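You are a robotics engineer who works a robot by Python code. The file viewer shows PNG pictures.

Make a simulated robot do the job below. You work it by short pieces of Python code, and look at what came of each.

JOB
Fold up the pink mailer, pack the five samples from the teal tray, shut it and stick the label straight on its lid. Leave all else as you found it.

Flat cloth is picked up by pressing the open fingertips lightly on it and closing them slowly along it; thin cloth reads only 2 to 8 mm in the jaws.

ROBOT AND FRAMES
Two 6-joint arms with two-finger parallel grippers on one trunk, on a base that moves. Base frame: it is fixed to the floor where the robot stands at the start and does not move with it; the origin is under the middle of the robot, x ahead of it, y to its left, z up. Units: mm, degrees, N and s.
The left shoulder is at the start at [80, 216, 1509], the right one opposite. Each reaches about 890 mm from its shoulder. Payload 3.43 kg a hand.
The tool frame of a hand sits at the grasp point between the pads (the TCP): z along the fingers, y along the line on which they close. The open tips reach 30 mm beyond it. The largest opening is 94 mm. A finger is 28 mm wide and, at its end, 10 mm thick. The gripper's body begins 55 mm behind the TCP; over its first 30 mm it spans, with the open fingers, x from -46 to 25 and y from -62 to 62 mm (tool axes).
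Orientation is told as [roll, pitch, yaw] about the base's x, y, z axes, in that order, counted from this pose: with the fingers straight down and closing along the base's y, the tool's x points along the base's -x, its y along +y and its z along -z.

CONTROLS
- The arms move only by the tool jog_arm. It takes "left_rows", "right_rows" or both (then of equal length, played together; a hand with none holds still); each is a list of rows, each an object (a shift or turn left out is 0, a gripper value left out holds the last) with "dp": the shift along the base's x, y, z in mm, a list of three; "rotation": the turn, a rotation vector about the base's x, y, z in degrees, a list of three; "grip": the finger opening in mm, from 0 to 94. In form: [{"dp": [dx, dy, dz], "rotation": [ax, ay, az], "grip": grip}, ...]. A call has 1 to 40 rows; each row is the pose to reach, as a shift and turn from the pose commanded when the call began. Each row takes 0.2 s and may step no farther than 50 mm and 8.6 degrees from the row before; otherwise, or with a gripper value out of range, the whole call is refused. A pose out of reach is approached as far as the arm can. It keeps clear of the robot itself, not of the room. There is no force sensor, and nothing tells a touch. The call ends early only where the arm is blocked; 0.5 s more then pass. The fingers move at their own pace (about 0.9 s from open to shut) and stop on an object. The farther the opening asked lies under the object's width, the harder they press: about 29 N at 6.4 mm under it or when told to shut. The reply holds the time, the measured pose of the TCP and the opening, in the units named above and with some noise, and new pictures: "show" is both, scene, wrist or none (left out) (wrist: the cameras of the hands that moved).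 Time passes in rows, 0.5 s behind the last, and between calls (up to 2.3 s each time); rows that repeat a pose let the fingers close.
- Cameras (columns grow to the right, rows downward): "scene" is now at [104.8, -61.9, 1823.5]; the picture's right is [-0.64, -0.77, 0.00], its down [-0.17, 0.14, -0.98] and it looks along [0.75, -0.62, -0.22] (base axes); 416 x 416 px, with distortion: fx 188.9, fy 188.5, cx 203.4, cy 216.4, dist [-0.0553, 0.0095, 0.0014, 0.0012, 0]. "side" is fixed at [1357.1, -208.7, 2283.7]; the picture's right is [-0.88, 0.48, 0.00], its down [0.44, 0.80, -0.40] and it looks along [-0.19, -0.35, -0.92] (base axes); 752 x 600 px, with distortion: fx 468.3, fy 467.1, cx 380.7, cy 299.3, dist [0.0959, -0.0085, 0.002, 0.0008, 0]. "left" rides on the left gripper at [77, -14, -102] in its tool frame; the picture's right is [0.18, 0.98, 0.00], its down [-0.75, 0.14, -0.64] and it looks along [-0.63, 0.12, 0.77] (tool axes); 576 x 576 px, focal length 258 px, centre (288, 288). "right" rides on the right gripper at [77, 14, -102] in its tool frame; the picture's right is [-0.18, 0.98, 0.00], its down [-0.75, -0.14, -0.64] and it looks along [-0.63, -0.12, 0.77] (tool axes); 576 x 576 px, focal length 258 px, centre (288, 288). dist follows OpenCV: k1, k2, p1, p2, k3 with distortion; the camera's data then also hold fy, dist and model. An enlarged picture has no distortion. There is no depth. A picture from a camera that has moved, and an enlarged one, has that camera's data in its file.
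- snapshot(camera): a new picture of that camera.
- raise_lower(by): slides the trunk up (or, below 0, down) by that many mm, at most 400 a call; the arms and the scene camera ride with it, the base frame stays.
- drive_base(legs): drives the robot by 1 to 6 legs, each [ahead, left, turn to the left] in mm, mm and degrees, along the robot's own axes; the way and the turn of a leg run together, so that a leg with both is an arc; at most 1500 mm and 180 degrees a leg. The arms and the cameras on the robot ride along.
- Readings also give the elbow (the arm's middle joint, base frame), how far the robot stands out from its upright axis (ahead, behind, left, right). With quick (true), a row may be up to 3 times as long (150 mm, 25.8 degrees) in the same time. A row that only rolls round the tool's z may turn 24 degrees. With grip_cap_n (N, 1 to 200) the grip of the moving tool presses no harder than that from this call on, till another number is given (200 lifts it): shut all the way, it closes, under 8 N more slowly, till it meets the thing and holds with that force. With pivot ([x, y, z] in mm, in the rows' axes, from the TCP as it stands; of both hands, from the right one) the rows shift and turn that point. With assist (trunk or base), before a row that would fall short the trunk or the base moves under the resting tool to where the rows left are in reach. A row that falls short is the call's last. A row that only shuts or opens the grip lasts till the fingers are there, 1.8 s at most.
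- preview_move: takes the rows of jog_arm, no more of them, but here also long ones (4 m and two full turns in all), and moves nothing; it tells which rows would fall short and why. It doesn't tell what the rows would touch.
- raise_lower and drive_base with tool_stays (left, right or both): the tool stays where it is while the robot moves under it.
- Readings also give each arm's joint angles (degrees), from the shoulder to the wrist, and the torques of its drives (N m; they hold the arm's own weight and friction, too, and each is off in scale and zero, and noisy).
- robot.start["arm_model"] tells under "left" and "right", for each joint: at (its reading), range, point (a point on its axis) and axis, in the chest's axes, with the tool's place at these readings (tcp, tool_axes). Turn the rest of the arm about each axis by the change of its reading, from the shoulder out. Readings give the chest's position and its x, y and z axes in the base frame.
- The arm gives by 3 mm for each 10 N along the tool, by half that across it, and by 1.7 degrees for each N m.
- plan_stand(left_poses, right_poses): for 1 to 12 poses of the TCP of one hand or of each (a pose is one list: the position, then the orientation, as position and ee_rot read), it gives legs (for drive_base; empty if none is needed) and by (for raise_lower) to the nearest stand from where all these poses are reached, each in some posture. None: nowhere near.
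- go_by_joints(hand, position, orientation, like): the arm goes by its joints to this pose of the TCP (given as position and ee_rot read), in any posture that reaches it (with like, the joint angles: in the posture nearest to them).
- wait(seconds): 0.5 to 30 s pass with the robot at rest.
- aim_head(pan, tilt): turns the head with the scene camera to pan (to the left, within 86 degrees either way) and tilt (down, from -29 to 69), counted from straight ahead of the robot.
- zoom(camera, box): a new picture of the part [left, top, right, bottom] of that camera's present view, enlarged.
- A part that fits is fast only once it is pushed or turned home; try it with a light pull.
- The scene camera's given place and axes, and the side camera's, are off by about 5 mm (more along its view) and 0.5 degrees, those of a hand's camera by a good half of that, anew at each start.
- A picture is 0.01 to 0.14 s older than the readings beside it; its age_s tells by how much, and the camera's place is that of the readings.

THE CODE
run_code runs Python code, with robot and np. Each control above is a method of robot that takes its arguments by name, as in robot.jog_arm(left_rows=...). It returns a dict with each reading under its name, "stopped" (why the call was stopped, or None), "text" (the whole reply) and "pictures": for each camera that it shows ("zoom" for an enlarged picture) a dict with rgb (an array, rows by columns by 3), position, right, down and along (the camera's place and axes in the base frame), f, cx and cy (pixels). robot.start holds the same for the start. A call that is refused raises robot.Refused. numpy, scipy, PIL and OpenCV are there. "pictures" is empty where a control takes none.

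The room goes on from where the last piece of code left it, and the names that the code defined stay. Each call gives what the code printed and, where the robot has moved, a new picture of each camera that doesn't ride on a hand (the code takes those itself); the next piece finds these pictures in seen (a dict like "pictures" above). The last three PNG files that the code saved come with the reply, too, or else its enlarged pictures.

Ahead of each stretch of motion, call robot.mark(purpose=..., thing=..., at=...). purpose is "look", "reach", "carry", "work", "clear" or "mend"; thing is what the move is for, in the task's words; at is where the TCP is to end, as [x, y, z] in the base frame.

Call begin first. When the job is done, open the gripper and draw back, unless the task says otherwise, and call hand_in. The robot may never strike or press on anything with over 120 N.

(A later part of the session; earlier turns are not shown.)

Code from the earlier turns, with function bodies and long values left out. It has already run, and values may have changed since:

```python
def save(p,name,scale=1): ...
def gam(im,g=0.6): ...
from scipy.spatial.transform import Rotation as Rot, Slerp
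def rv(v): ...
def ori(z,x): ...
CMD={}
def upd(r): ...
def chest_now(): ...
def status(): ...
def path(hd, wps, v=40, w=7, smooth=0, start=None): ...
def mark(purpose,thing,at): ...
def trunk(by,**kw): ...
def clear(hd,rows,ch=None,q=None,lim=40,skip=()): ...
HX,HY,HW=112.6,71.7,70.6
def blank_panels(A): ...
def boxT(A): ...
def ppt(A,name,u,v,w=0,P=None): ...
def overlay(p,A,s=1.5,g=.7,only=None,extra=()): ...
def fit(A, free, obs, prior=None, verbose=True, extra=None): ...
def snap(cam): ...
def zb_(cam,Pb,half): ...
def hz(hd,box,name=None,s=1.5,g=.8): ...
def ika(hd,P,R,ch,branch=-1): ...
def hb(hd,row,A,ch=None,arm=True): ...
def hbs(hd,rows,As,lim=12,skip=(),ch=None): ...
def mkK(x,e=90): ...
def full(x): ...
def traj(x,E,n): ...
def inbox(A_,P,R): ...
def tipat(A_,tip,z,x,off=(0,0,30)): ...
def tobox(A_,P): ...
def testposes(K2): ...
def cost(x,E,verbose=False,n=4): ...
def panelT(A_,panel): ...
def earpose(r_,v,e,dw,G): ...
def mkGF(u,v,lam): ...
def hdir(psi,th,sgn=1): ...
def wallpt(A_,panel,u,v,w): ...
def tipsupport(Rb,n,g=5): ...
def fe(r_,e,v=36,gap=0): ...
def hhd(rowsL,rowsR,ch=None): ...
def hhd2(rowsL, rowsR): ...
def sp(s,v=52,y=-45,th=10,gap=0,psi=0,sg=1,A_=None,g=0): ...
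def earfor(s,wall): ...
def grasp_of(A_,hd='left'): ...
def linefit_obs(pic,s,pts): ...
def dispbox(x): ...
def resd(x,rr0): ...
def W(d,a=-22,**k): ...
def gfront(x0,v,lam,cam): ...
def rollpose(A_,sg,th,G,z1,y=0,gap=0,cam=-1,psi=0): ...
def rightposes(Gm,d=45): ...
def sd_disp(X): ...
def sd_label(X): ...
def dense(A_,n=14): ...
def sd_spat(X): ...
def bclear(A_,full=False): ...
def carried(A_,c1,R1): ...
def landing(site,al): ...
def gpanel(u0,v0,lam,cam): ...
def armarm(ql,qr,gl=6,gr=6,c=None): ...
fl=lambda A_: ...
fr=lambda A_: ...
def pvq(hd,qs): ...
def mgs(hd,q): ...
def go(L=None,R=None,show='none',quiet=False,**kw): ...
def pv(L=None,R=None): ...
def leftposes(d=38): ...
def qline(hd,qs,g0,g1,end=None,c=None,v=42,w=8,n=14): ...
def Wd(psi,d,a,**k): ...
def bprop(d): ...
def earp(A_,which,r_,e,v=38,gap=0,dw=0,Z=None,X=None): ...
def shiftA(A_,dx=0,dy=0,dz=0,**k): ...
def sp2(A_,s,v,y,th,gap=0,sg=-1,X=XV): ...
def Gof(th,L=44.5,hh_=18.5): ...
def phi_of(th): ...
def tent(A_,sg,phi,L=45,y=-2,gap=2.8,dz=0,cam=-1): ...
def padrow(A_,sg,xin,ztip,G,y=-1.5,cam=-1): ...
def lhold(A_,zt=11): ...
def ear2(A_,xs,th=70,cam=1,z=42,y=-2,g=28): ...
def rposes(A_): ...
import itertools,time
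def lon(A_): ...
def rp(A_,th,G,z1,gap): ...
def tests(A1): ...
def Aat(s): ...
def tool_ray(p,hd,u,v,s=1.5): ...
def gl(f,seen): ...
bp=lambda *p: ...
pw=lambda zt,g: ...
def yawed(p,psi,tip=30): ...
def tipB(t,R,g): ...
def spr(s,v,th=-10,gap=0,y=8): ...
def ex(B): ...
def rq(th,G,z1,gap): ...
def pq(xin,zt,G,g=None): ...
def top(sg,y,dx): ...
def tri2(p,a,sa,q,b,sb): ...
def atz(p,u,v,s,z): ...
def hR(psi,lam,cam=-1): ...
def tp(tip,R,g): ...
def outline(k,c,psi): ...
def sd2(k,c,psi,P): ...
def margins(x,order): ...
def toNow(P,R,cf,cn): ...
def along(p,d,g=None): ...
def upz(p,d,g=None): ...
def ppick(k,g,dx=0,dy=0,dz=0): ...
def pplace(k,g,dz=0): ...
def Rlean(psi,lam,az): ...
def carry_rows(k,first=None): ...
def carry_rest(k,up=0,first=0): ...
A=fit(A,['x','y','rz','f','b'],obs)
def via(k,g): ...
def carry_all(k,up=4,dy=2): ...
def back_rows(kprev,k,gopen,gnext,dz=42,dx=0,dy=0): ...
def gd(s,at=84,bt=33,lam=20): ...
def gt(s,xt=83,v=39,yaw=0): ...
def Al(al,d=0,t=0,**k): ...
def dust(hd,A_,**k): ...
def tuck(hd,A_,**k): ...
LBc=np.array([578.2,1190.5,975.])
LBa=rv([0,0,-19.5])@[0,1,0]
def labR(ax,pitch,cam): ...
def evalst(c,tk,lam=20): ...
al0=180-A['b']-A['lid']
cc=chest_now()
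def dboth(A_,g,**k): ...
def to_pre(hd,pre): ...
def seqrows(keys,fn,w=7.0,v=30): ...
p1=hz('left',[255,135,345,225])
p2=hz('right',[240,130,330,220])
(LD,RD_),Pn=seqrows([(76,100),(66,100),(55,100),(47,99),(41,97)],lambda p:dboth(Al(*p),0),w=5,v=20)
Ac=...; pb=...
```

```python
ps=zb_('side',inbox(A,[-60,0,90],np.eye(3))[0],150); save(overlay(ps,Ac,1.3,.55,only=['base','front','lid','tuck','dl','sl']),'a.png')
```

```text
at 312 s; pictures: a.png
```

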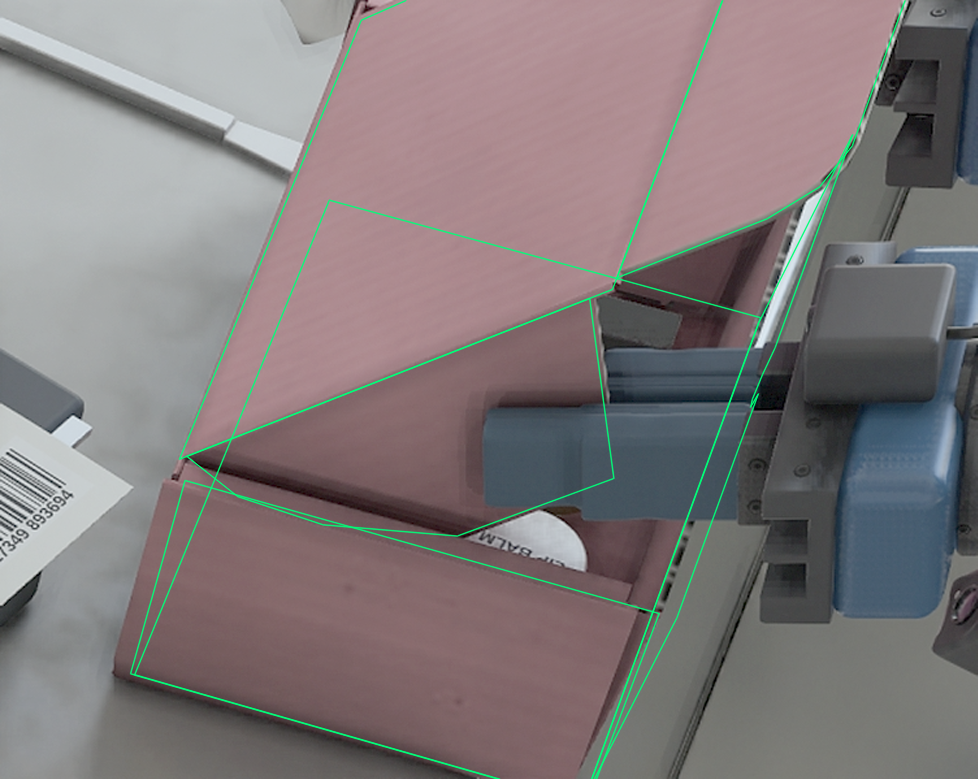

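```python
obs=[(ps,1.3,114,674,'base',-114,73),(ps,1.3,163,481,'sl',73,73),(ps,1.3,640,612,'sl',-73,73),(ps,1.3,661,613,'front',110,70.6),(ps,1.3,614,287,'lid',-102.5,140),(ps,1.3,183,459,'lid',-102.5,0),
     (pb,2.4,472,664,'front',0,60.1),(pb,2.4,773,346,'sr',-73,73),(pb,2.4,235,302,'sl',73,73),(pb,2.4,772,455,'lid',102.5,140),(pb,2.4,207,405,'lid',-102.5,140),(pb,2.4,735,508,'tuck',78,65),(pb,2.4,228,469,'tuck',-78,65)]
A6=fit(Ac,['x','y','rz','f','b','lid','t'],obs); print('alpha',180-A6['b']-A6['lid'])
print('hinge',ppt(A6,'lid',0,0).round(1),ppt(Ac,'lid',0,0).round(1),'front top',ppt(A6,'front',0,70.6).round(1))
A=dict(A6,dr=0,dl=0,t=0); alc=180-A6['b']-A6['lid']
for xt,v,t in itertools.product((80,84),(38,42),(95,99)):
    a=Al(24,91,t); p=(*tuck('right',a,xt=xt,v=v),2.5); d=hb('right',p,a,arm=False); tip=tobox(a,ppt(a,'tuck',0,65))
    print(xt,v,t,{k:round(x,1) for k,x in d.items() if x<12 and k[0]!='tuck'},tip.round(1))
```

```text
{'x': 738.7, 'y': 1101.0, 'rz': 1.7, 'f': 84.8, 'b': 90.7, 'lid': 48.1, 't': -0.9} res [0.4 2.3 1.8 0.6 0.7 0.4 0.8 1.5 1.5 0.7 0.9 7.5 5.3]
alpha 41.199999999999996
hinge [ 736.6 1171.8  971.6] [ 737.1 1172.6  971.4] front top [ 741.  1022.9  971.3]
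80 38 95 {('front', 'fing'): np.float64(8.3), ('efr', 'fing'): np.float64(3.5), ('dr', 'fing'): np.float64(-3.5), ('sr', 'fing'): np.float64(0.5), ('pr', 'fing'): np.float64(-0.3), ('ir', 'fing'): np.float64(0.4)} [ -0.  -78.2  66.1]
80 38 99 {('front', 'fing'): np.float64(6.4), ('efr', 'fing'): np.float64(3.1), ('dr', 'fing'): np.float64(-5.6), ('sr', 'fing'): np.float64(0.2), ('pr', 'fing'): np.float64(-0.6), ('ir', 'fing'): np.float64(0.2)} [ -0.  -73.9  64.8]
80 42 95 {('front', 'fing'): np.float64(5.1), ('efr', 'fing'): np.float64(-0.3), ('dr', 'fing'): np.float64(-2.6), ('sr', 'fing'): np.float64(-2.7), ('pr', 'fing'): np.float64(-4.1), ('ir', 'fing'): np.float64(-2.8)} [ -0.  -78.2  66.1]
80 42 99 {('front', 'fing'): np.float64(2.6), ('efr', 'fing'): np.float64(-0.7), ('dr', 'fing'): np.float64(-4.9), ('sr', 'fing'): np.float64(-2.9), ('pr', 'fing'): np.float64(-4.4), ('ir', 'fing'): np.float64(-3.1)} [ -0.  -73.9  64.8]
84 38 95 {('front', 'fing'): np.float64(8.3), ('efr', 'fing'): np.float64(3.8), ('dr', 'fing'): np.float64(-2.7), ('sr', 'fing'): np.float64(-0.3), ('pr', 'fing'): np.float64(-0.3), ('ir', 'fing'): np.float64(-0.3)} [ -0.  -78.2  66.1]
84 38 99 {('front', 'fing'): np.float64(6.4), ('efr', 'fing'): np.float64(3.4), ('dr', 'fing'): np.float64(-4.3), ('sr', 'fing'): np.float64(-0.6), ('pr', 'fing'): np.float64(-0.6), ('ir', 'fing'): np.float64(-0.6)} [ -0.  -73.9  64.8]
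84 42 95 {('front', 'fing'): np.float64(5.1), ('efr', 'fing'): np.float64(0.2), ('dr', 'fing'): np.float64(-1.9), ('sr', 'fing'): np.float64(-4.0), ('pr', 'fing'): np.float64(-4.0), ('ir', 'fing'): np.float64(-4.0)} [ -0.  -78.2  66.1]
84 42 99 {('front', 'fing'): np.float64(2.6), ('efr', 'fing'): np.float64(-0.2), ('dr', 'fing'): np.float64(-3.8), ('sr', 'fing'): np.float64(-4.4), ('pr', 'fing'): np.float64(-4.4), ('ir', 'fing'): np.float64(-4.4)} [ -0.  -73.9  64.8]
at 312 s; pictures: none, as the robot has not moved
```

```python
def backstop(A_,x=0,zt=32,lam=12,gap=0.5,g=0):
    l=np.radians(lam); return (*tipat(A_,[x,HY+1.3+14+gap,zt],[-np.sin(l),0,-np.cos(l)],[1,0,0]),g)
def push(A_,vc,phi,G=45,x=-8,gap=0):
    """upper fingertip on the tuck's outer face; hand points back and down by phi, camera to the left"""
    f=np.radians(phi); z=np.array([0,np.cos(f),-np.sin(f)]); up=np.array([0,np.sin(f),np.cos(f)])
    Tt=blank_panels(A_)['tuck'][0]; n=-Tt[:3,2]; c=(Tt@[x,vc,0,1])[:3]+n*(1.25+gap)
    a=np.linspace(0,np.pi/2,7); prof=np.array([(0,0)]+[(-5+5*np.cos(k),5+5*np.sin(k)) for k in a])   # (along z, along up) from the pad's tip edge
    d=(prof[:,:1]*z+prof[:,1:]*up); j=(d@-n).argmax(); tip=c-d[j]
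    return (*inbox(A_,tip-up*G/2-z*30,ori(z,[-1,0,0])),G)
kp=[(41,0,52,50),(40,25,50,48),(38,50,48,45),(35,80,45,42),(31,105,42,38),(26,109,40,36),(20,106,36,36)]
for z in (1350,1380,1410,1440):
    c=(np.array([*cc[0][:2],z]),cc[1]); f=lambda hd,p:(lambda q:-99 if q is None else round(mgs(hd,q)))(ika(hd,p[0],p[1],c))
    print(z,'back',[f('right',backstop(A,lam=l)) for l in(0,12,20)],'push',[f('left',push(Al(a,91,t),v,ph)) for a,t,v,ph in kp],'Lhold',f('left',dust('left',Al(41,97),lam=25)),
      'press',[f('right',tp([760,y,zt],hR(60,l),0)) for y,zt,l in((1060,975,20),(1140,975,20),(1090,1040,30),(1090,1040,40))])
    for pt in (0,8):
        a=tp(LBc+LBa*18,labR(LBa,pt,-1),0); b=tp([760,1062,990],labR(np.array([0,1.,0]),12,-1),0)
        print('     label',pt,[(lambda q:None if q is None else (round(mgs('left',q)),q.round().astype(int).tolist()))(ika('left',p[0],p[1],c)) for p in(a,b)])
```

```text
1350 back [14, 15, 17] push [1, 7, 16, 26, 36, 40, 42] Lhold 45 press [2, 8, 2, 12]
     label 0 [(0, [6, 5, 0, 89, 83, -28, -172]), (39, [-44, -8, 0, 114, -58, -49, -34])]
     label 8 [(23, [5, 5, 0, 94, 59, -33, -149]), (39, [-44, -8, 0, 114, -58, -49, -34])]
1380 back [19, 20, 21] push [6, 13, 22, 31, 41, 45, 47] Lhold 40 press [7, 12, 7, 16]
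     label 0 [(-4, [6, 5, 0, 83, 94, -28, 176]), (39, [-44, -9, 0, 109, -62, -46, -28])]
     label 8 [(14, [5, 5, 0, 89, 67, -30, -158]), (39, [-44, -9, 0, 109, -62, -46, -28])]
1410 back [16, 25, 26] push [12, 18, 27, 37, 46, 49, 48] Lhold 36 press [12, 17, 11, 21]
     label 0 [(8, [6, 6, 0, 76, 104, -29, 164]), (39, [-44, -9, 0, 104, -67, -44, -21])]
     label 8 [(4, [5, 5, 0, 83, 76, -29, -168]), (39, [-44, -9, 0, 104, -67, -44, -21])]
1440 back [7, 18, 21] push [18, 24, 33, 42, 50, 49, 48] Lhold 32 press [17, 22, 16, 25]
     label 0 [(19, [6, 8, 0, 68, 114, -31, 153]), (39, [-44, -9, 0, 98, -72, -42, -13])]
     label 8 [(-8, [5, 6, 0, 76, 87, -28, 180]), (39, [-44, -9, 0, 98, -72, -42, -13])]
at 312 s; pictures: none, as the robot has not moved
```

```python
mark('reach','back wall of the pink mailer',backstop(A)[0])
r=trunk(-58,tool_stays='both'); status(); cc=chest_now()
Pr,Rr=CMD['right']; Tb=boxT(A)[:3,:3]
o1=(Pr+Tb@[4,0,0],Rr,15); o2=(Pr-Rr[:,2]*46+Tb@[8,0,0],Rr,15); o3=(Pr-Rr[:,2]*58+Tb@[75,0,22],Rr,8)
bs=backstop(A,x=-2,zt=33,lam=14,gap=1.5)
b1=(bs[0]+Tb@[150,-30,95],Rlean(62,30,35),0); b2=(bs[0]+Tb@[45,22,55],Rlean(86,20,70),0); b3=(bs[0]+Tb@[4,12,8],bs[1],0)
R1_=[o1]*2+path('right',[o2+(20,),o3+(35,)],start=o1,smooth=.3)
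qs=[ika('right',p[0],p[1],cc) for p in(o3,b1,b2)]
R2_=qline('right',qs,8,0,end=b2,v=44,w=8)
R3_=path('right',[b3+(25,),bs+(8,)],start=b2,smooth=.3)
RB_=R1_+R2_+R3_; Ac=Al(alc,91)
clear('right',RB_,lim=25); hbs('right',RB_,Ac,lim=20); hhd2([(*CMD['left'],6)],RB_); pv(R=RB_)
```

```text
t 313.0 chest [ 782.6  538.  1444.6] head 3.15
left P [ 644.  1056.6 1013.9] err [ 1.  -0.   3.8] rerr [0.2 0.1 0.1] z [-0.08, 0.96, -0.27] x [0.12, -0.26, -0.96] gap 6.5 q [-24.0, -14.0, 0.0, 108.0, -51.0, -32.0, 59.0] tq [0.01, 3.13, 0.03, 6.57, -0.17, 0.42, 0.19]
right P [ 836.7 1061.9 1009.9] err [-0.1  0.6 -0.2] rerr [-0.  -0.1  0.1] z [0.03, 0.96, -0.28] x [-0.1, -0.27, -0.96] gap 6.3 q [-32.0, -11.0, 0.0, 105.0, -60.0, -41.0, 69.0] tq [0.7, 8.43, 0.53, 11.56, -0.6, 0.84, 0.04]
right n 28 ikerr 0.0 jump 13 min [-35. -25.   0.  40. -61. -92. -74.] max [ -2.  47.   0. 122.  16. -36.  70.] end [-17.  45.   0.  43.  13. -83. -73.]
  clearances {}
   right to blank {('lid', 'fing'): (-0.1, 27), ('dr', 'fing'): (4.4, 1), ('sr', 'fing'): (14.2, 0), ('pr', 'fing'): (14.2, 0), ('ir', 'fing'): (15.8, 1), ('back', 'fing'): (-0.3, 27), ('lid', 'body'): (3.5, 27)}
   L-R {}
  preview: every row is in reach
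at 313 s; pictures: scene, side
```

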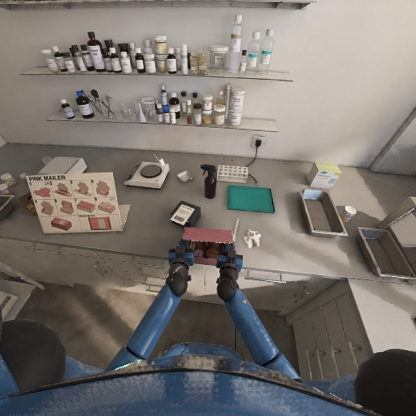

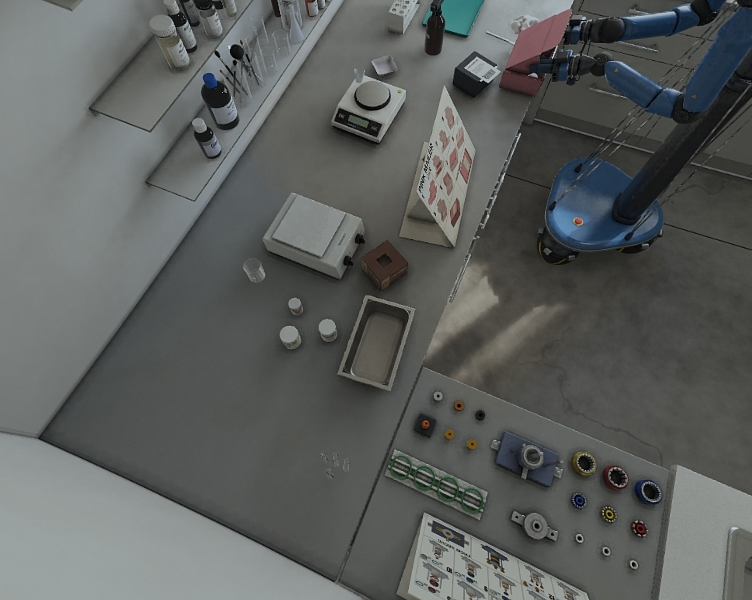

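```python
bs=backstop(A,x=-2,zt=35,lam=14,gap=3)
R3_=path('right',[b3+(25,),bs+(8,)],start=b2,smooth=.3)
mark('clear','right dust flap of the pink mailer',o3[0]); r=go(R=R1_,quiet=True)
if not r['stopped']:
    mark('reach','back wall of the pink mailer',bs[0]); r=go(R=R2_+R3_)
pr=snap('right'); save(overlay(pr,Ac,1.5,only=['lid','dr','back','sr','tuck']),'b.png')
ps=zb_('side',inbox(A,[-30,10,90],np.eye(3))[0],170); save(overlay(ps,Ac,1.3,.55,only=['front','lid','tuck','dl','sl']),'a.png')
pb=zb_('scene',inbox(A,[0,-20,100],np.eye(3))[0],190); save(overlay(pb,Ac,2.4,only=['base','front','lid','tuck']),'c.png')
```

```text
t 320.1 chest [ 783.   537.7 1444.6] head 3.14
left P [ 644.4 1056.5 1013.4] err [ 1.4 -0.1  3.3] rerr [ 0.3  0.2 -0.1] z [-0.07, 0.96, -0.27] x [0.11, -0.26, -0.96] gap 6.5 q [-24.0, -14.0, 0.0, 107.0, -51.0, -32.0, 59.0] tq [0.56, 3.37, -0.05, 7.15, -0.29, 0.13, 0.3]
right P [ 740.7 1191.2  965.1] err [-0.6  0.  -0. ] rerr [-0.   0.1 -0. ] z [-0.24, -0.01, -0.97] x [0.97, 0.03, -0.24] gap 0.0 q [-17.0, 45.0, 0.0, 42.0, 14.0, -83.0, -73.0] tq [0.8, 24.59, 0.63, 9.46, 0.36, 0.22, 0.04]
at 320 s; pictures: scene, side, b.png, a.png, c.png
```

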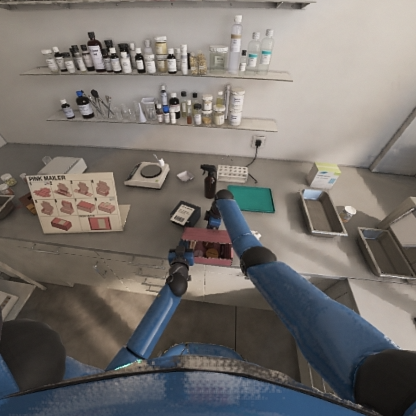

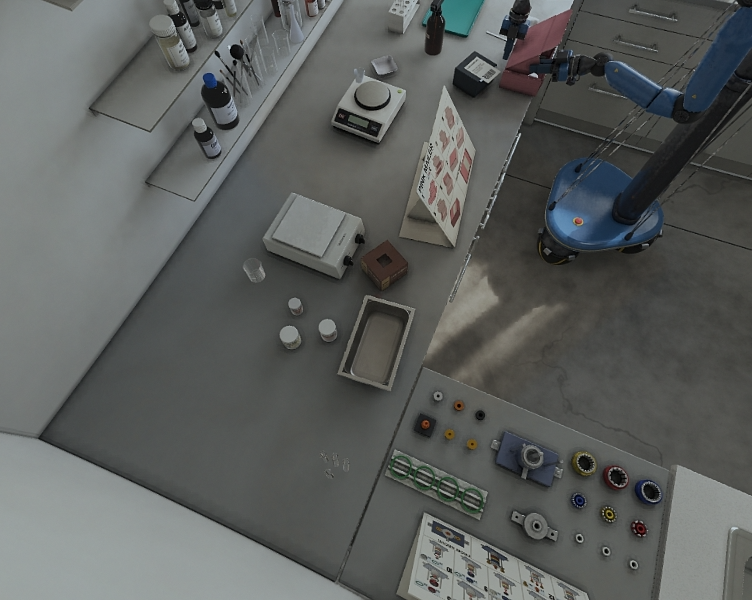

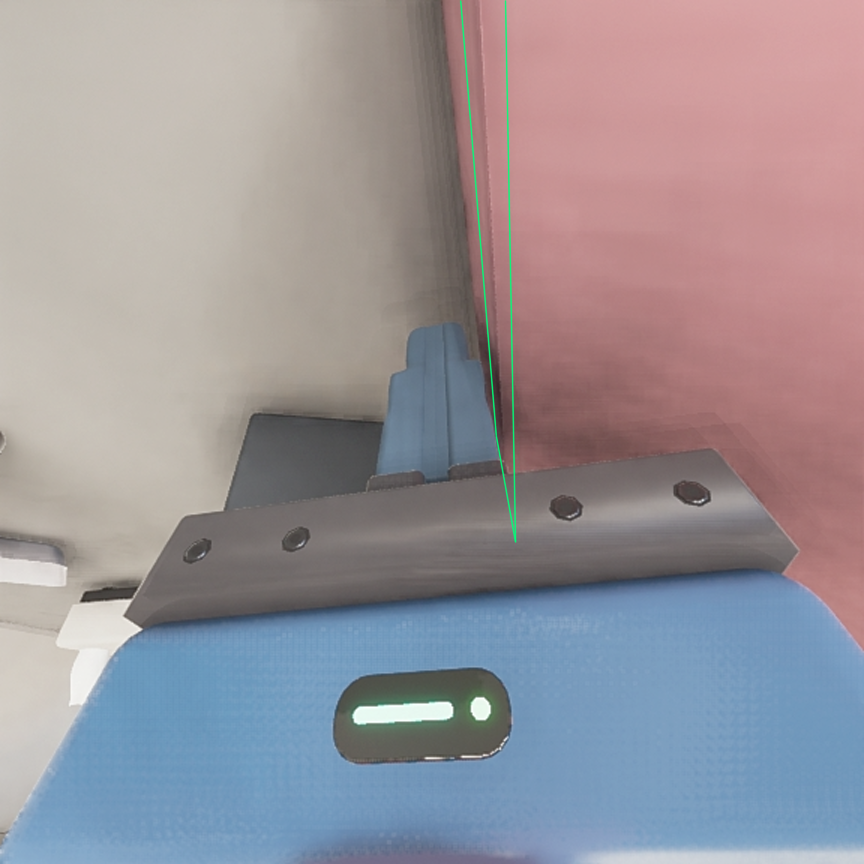

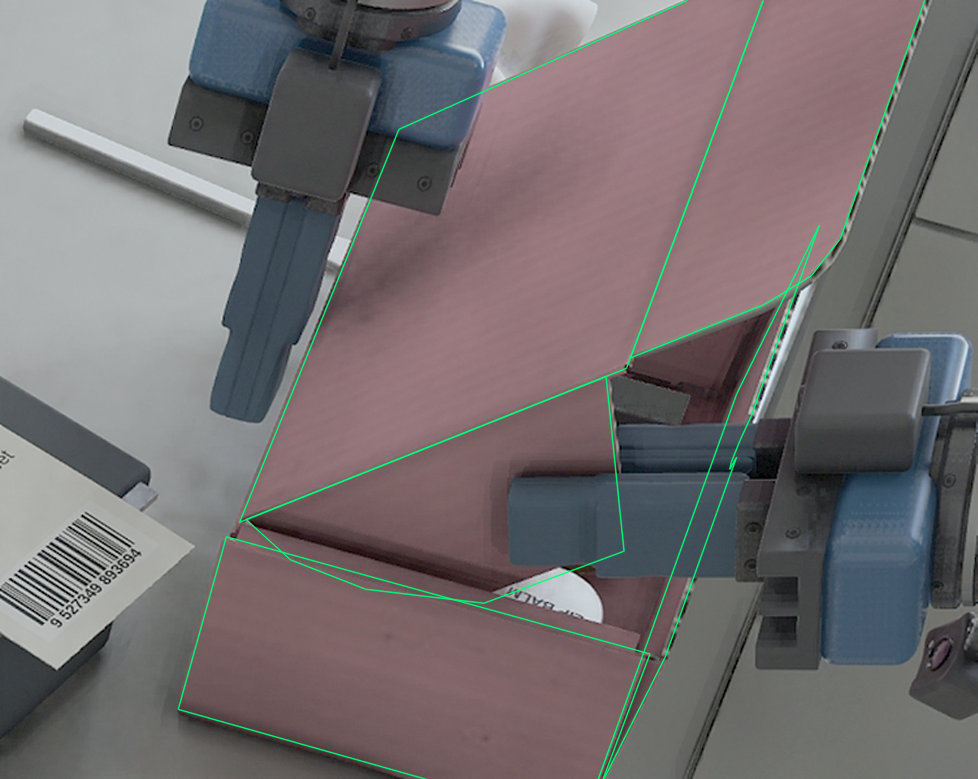

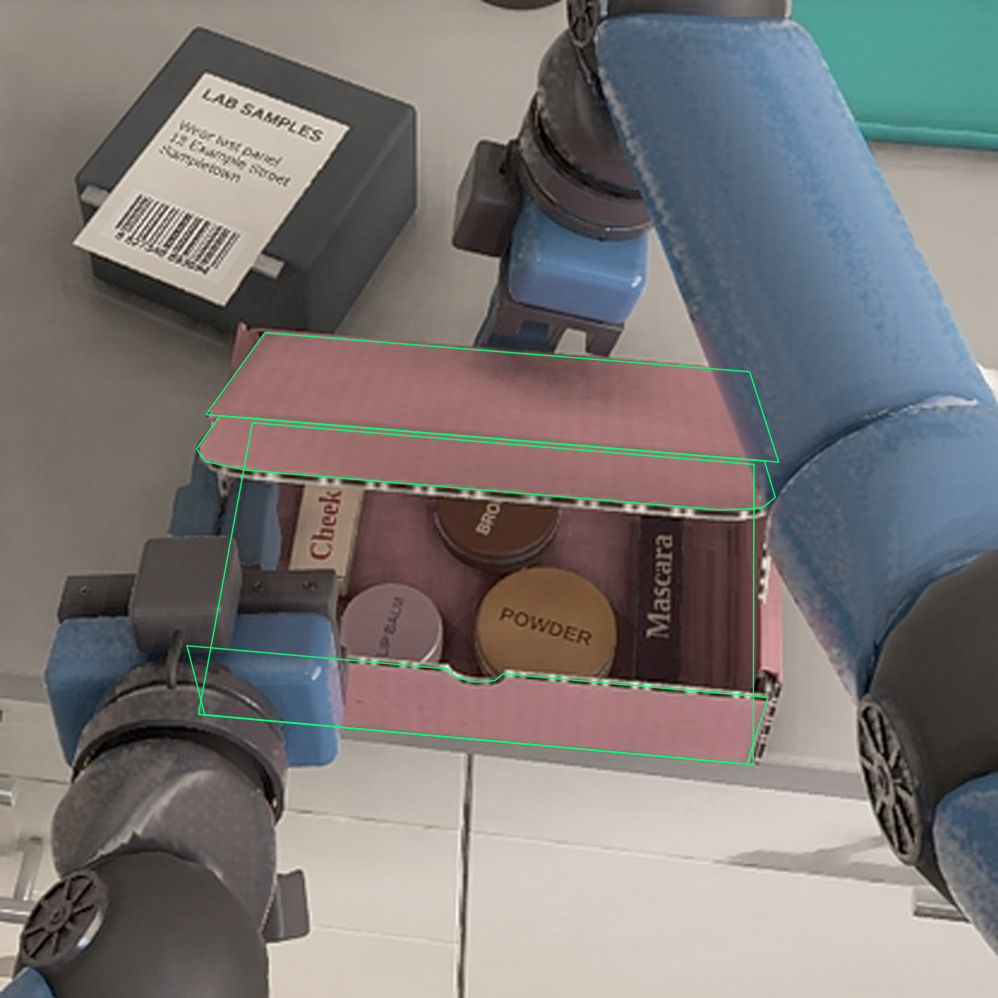

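```python
Pl,Rl=CMD['left']
o1=(Pl+Tb@[-4,0,0],Rl,15); o2=(Pl-Rl[:,2]*48+Tb@[-7,0,0],Rl,15)
Ap=Al(42,91,0); pp=push(Ap,52,50,gap=14); pre=(pp[0]-pp[1][:,2]*22,pp[1],45)
o3=(o2[0]+Tb@[8,-40,22],rv([0,-15,0])@rv([-6,0,0])@Rl,22)
m=(pre[0]+Tb@[-30,-42,-28],Slerp([0,1],Rot.from_matrix([o3[1],pre[1]]))(.65).as_matrix(),40)
L1_=[o1]*2+path('left',[o2+(20,)],start=o1)
L2_=path('left',[o3+(30,),m,pre],start=o2,v=40,w=8,smooth=.5)
LB_=L1_+L2_
clear('left',LB_,lim=25); hbs('left',LB_,Al(43,91),lim=20); hhd2(LB_,[(*CMD['right'],0)])
if pv(L=LB_):
    mark('clear','left dust flap of the pink mailer',o2[0]); r=go(L=L1_,quiet=True)
    ps=zb_('side',inbox(A,[-30,10,90],np.eye(3))[0],170); save(overlay(ps,Ac,1.3,.55,only=['front','lid','tuck','dl','sl']),'a.png'); status()
```

```text
left n 21 ikerr 0.0 jump 11 min [ -38.  -26.    0.  107.  -53. -102.  -66.] max [-23.   4.   0. 141. -17. -31.  61.] end [ -38.    4.    0.  133.  -23. -102.  -66.]
  clearances {}
   left to blank {('dl', 'fing'): (4.6, 3), ('sl', 'fing'): (14.2, 0), ('pl', 'fing'): (14.2, 0), ('il', 'fing'): (15.7, 0), ('tuck', 'fing'): (12.3, 19)}
   L-R {}
  preview: every row is in reach
t 321.6 chest [ 782.5  538.  1444.6] head 3.14
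left P [ 638.9 1009.6 1024.5] err [-0.7 -0.9  1. ] rerr [0.2 0.1 0. ] z [-0.08, 0.96, -0.27] x [0.12, -0.27, -0.96] gap 15.5 q [-27.0, -21.0, 0.0, 115.0, -53.0, -35.0, 62.0] tq [0.54, 2.02, 0.07, 7.95, -0.4, 0.72, 0.15]
right P [ 740.6 1191.4  965. ] err [-0.7  0.2 -0.1] rerr [-0.2 -0.   0. ] z [-0.24, -0.01, -0.97] x [0.97, 0.03, -0.24] gap 0.0 q [-17.0, 46.0, 0.0, 42.0, 14.0, -83.0, -73.0] tq [0.54, 22.93, 0.64, 9.73, 0.26, 0.08, 0.07]
at 322 s; pictures: scene, side, a.png
```

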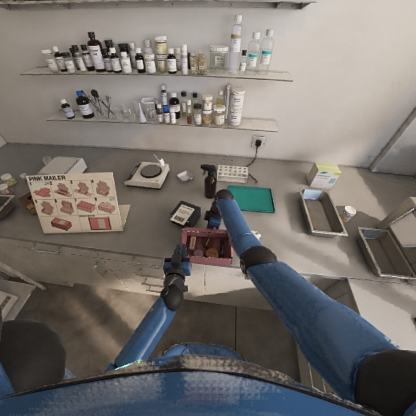

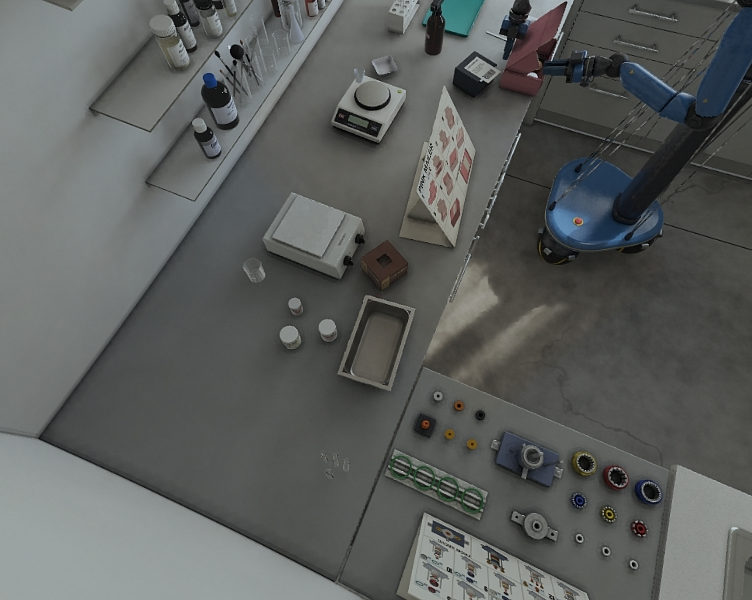

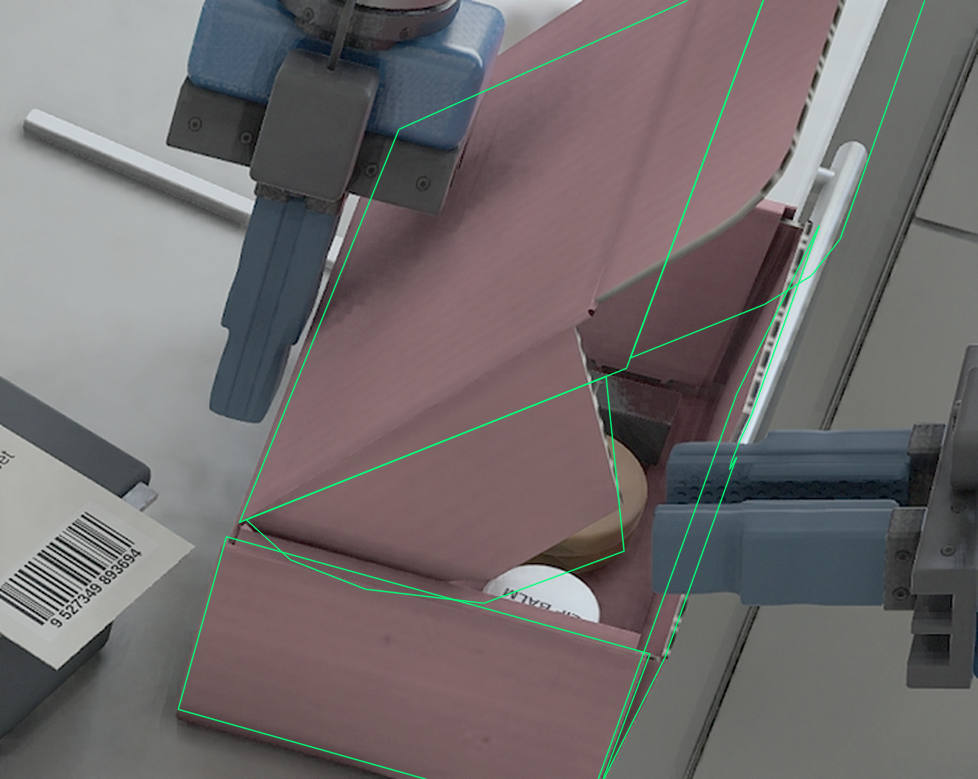

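```python
p1=zb_('side',inbox(A,[-105,30,80],np.eye(3))[0],70); save(gam(p1,.5),'a.png',1.3)
pl=snap('left'); save(gam(pl,.7),'b.png',1.5)
pb=zb_('scene',inbox(A,[0,-10,100],np.eye(3))[0],150); save(gam(pb,.7),'c.png',2.4)
```

```text
at 322 s; pictures: a.png, b.png, c.png
```

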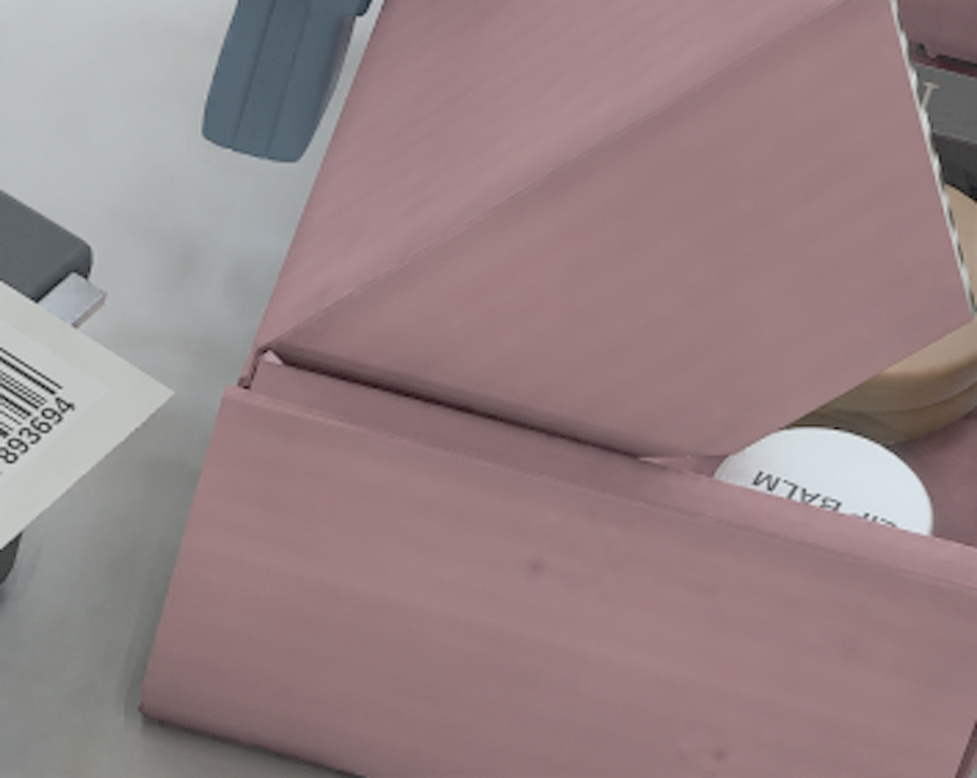

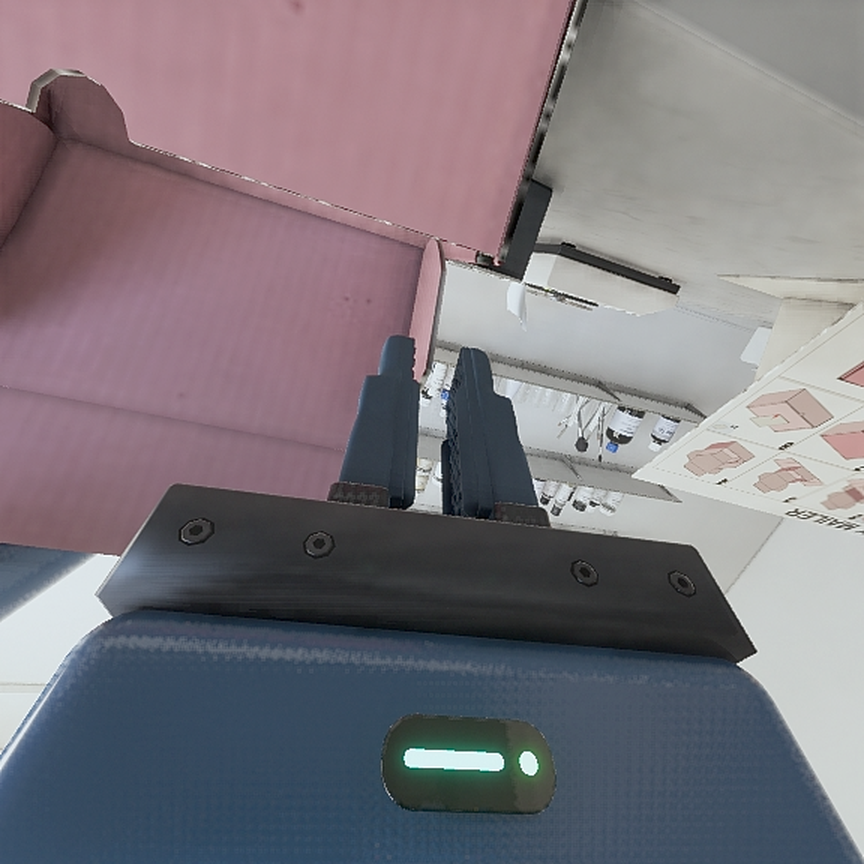

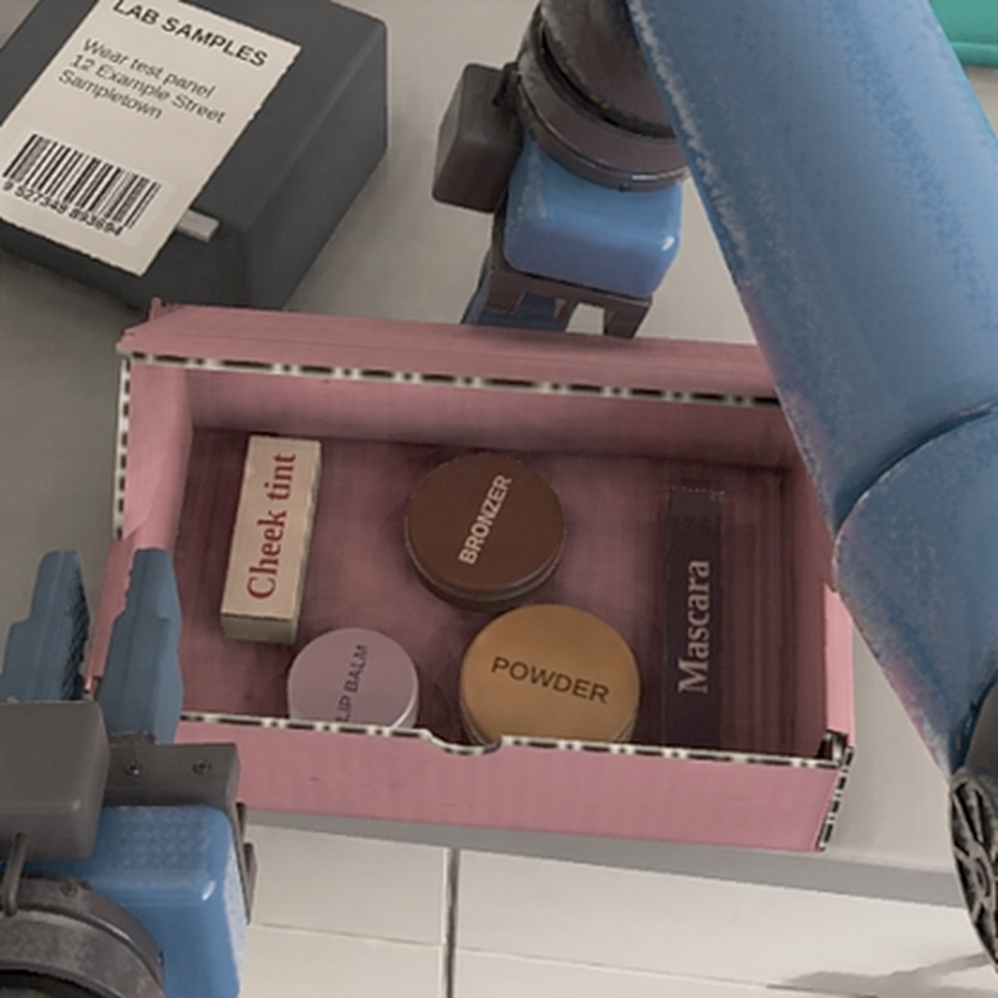

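```python
import inspect
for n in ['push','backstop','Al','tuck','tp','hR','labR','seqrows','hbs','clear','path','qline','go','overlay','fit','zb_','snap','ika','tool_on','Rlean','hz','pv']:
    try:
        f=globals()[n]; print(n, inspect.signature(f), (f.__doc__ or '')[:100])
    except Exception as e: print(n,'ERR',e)
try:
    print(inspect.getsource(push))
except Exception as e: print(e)
print(A)
status()
```

```text
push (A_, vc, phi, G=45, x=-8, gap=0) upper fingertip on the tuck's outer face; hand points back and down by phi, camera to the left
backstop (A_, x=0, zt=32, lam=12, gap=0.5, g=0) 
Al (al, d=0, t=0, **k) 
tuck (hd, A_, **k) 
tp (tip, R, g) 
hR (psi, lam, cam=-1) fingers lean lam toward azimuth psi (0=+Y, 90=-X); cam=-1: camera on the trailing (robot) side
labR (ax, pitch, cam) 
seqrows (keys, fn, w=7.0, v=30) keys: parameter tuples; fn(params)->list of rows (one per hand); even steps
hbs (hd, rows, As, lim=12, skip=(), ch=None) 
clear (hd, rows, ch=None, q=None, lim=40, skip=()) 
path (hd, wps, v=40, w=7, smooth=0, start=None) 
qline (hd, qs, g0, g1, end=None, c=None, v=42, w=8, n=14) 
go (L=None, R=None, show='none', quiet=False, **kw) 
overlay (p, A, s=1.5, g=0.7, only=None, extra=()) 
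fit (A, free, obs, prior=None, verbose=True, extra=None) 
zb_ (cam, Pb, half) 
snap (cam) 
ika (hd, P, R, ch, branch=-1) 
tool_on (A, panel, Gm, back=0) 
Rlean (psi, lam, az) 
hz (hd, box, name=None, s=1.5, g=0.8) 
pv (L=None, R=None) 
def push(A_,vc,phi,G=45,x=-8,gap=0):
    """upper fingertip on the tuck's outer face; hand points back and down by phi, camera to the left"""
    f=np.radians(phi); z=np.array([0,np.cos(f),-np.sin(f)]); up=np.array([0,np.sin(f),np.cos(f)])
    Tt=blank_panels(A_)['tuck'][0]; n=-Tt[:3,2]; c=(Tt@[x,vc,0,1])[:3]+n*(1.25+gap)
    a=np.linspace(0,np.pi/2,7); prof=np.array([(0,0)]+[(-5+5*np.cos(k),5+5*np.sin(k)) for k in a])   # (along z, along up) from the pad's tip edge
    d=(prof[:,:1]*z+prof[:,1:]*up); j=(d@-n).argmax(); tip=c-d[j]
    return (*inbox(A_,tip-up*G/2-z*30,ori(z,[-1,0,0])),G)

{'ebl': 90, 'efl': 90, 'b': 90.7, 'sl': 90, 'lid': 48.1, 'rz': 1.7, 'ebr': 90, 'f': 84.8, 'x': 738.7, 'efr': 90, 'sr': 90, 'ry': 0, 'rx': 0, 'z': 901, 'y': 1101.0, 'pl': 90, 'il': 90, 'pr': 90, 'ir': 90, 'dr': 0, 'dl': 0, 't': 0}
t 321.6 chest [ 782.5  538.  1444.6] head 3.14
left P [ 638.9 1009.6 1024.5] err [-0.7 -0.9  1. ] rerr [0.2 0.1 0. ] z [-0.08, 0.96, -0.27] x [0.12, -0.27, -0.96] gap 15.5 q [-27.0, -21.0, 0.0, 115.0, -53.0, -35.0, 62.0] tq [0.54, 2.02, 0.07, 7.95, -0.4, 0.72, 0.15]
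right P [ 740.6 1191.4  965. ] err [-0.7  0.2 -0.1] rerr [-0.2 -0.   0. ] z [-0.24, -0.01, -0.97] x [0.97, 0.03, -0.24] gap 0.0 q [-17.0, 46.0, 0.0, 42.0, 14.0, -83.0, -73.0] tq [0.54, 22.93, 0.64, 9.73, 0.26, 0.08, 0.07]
at 322 s; pictures: none, as the robot has not moved
```

```python
A1=Al(53,100,0)
ps=zb_('side',[738,1100,1000],190); pc=zb_('scene',[738,1100,1000],190); pl=snap('left')
for p,n in((ps,'s'),(pc,'c'),(pl,'l')): print(p['rgb'].shape)
save(overlay(ps,A1,1.5,0.8,only=['lid','tuck','front','dl','dr','back']),'s',1);save(overlay(pc,A1,1.5,0.8,only=['lid','tuck','front','dl','dr','back']),'c',1);save(overlay(pl,A1,1.5,0.8,only=['lid','tuck','front','dl','dr','back']),'l',1)
```

```text
(599, 752, 3)
(416, 416, 3)
(576, 576, 3)
Traceback (most recent call last):
  File "code244", line 4, in <module>
    save(overlay(ps,A1,1.5,0.8,only=['lid','tuck','front','dl','dr','back']),'s',1);save(overlay(pc,A1,1.5,0.8,only=['lid','tuck','front','dl','dr','back']),'c',1);save(overlay(pl,A1,1.5,0.8,only=['lid','tuck','front','dl','dr','back']),'l',1)
    ~~~~^^^^^^^^^^^^^^^^^^^^^^^^^^^^^^^^^^^^^^^^^^^^^^^^^^^^^^^^^^^^^^^^^^^^^^^^^^^
  File "code1", line 9, in save
    im.save(name)
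    ~~~~~~~^^^^^^
ValueError: unknown file extension:
at 322 s; pictures: 776_zoom.png, 778_zoom.png
```

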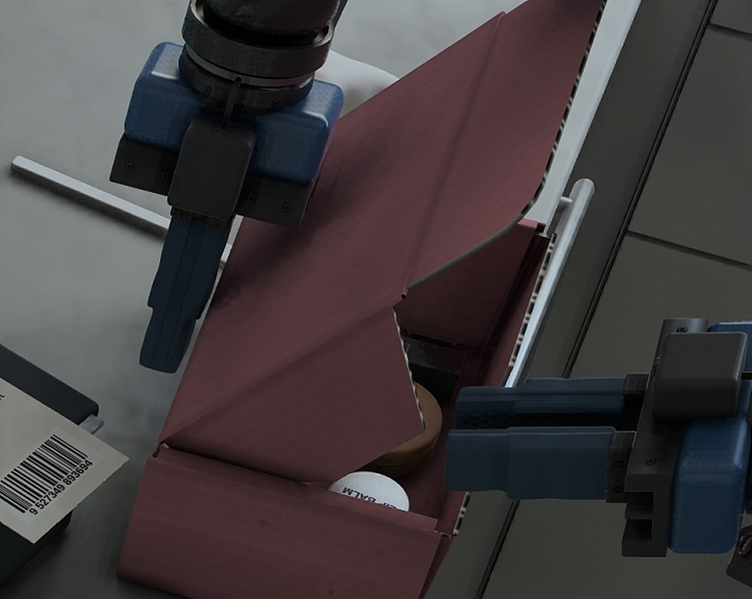

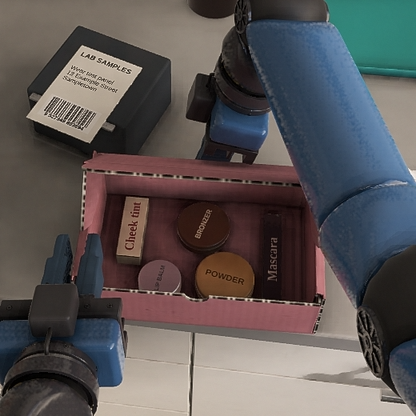

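```python
on=['lid','tuck','front','dl','dr','back','sl']
save(overlay(ps,A1,1.5,0.8,only=on),'s.png',1);save(overlay(pc,A1,2.2,0.8,only=on),'c.png',1);save(overlay(pl,A1,1.5,0.8,only=on),'l.png',1)
```

```text
at 322 s; pictures: s.png, c.png, l.png
```

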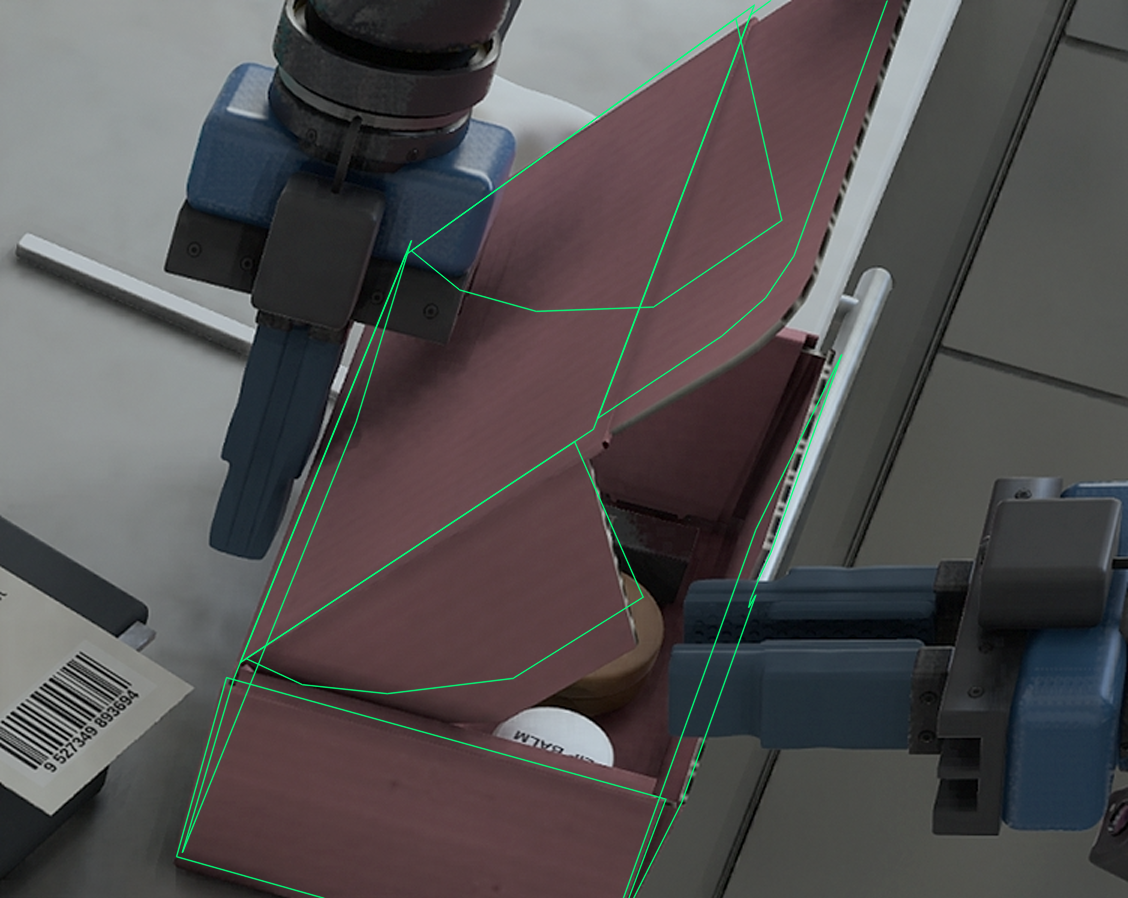

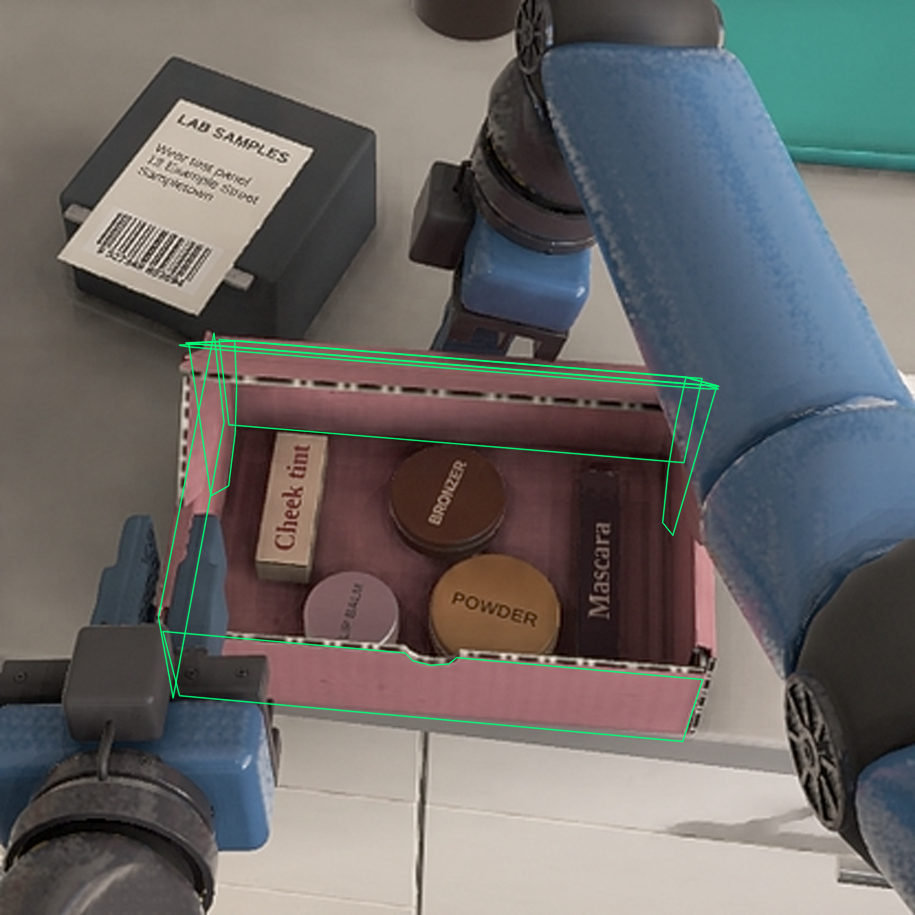

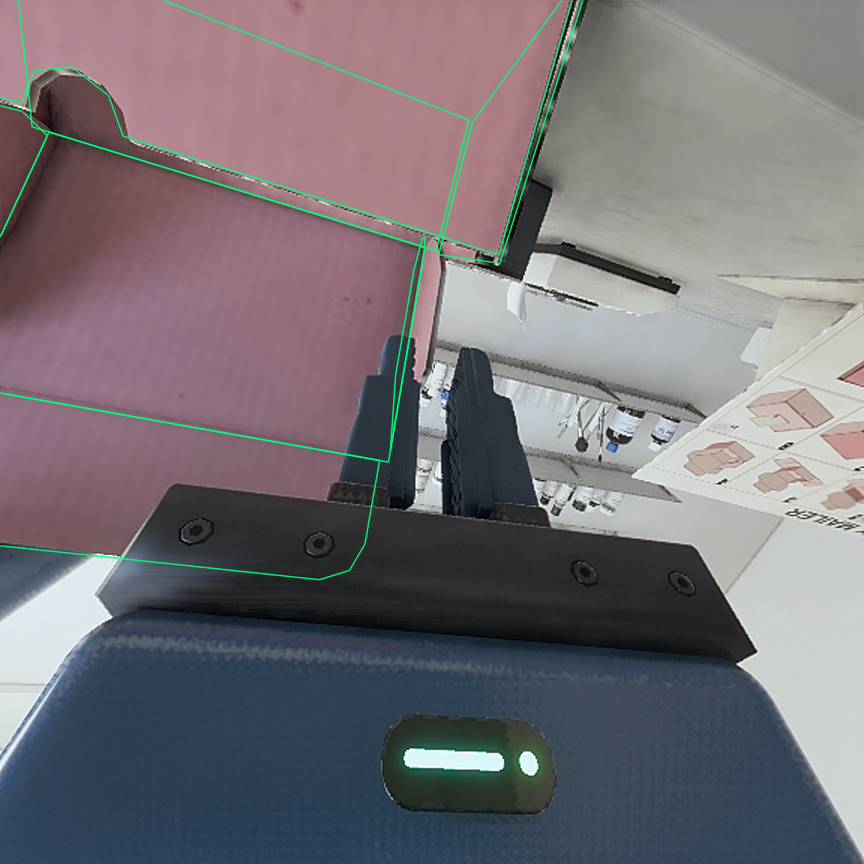

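```python
obs=[(ps,1.5,610,431,'tuck',-97.5,0),(ps,1.5,752,17,'tuck',97.5,0),(ps,1.5,636,643,'dl',111.5,61.3),(ps,1.5,591,462,'dl',133,0),(ps,1.5,178,862,'back',-110,0),
 (pc,2.2,222,377,'tuck',-78,65),(pc,2.2,404,647,'front',10.5,HW),(pc,2.2,461,654,'front',-10.5,HW),(pl,1.5,127,140,'front',10.5,HW),(pl,1.5,27,105,'front',-10.5,HW),(pl,1.5,500,262,'front',110,HW)]
A2=fit(Al(51,90,0),['x','y','rz','lid','t','dl','f'],obs)
save(overlay(ps,A2,1.5,0.8,only=on),'s.png',1);save(overlay(pc,A2,2.2,0.8,only=on),'c.png',1);save(overlay(pl,A2,1.5,0.8,only=on),'l.png',1)
```

```text
{'x': 737.1, 'y': 1102.2, 'rz': 3.0, 'lid': 38.4, 't': 1.6, 'dl': 86.8, 'f': 85.4} res [0.7 2.8 0.7 2.3 1.8 0.2 0.9 1.8 0.5 0.3 2.2]
at 322 s; pictures: s.png, c.png, l.png
```

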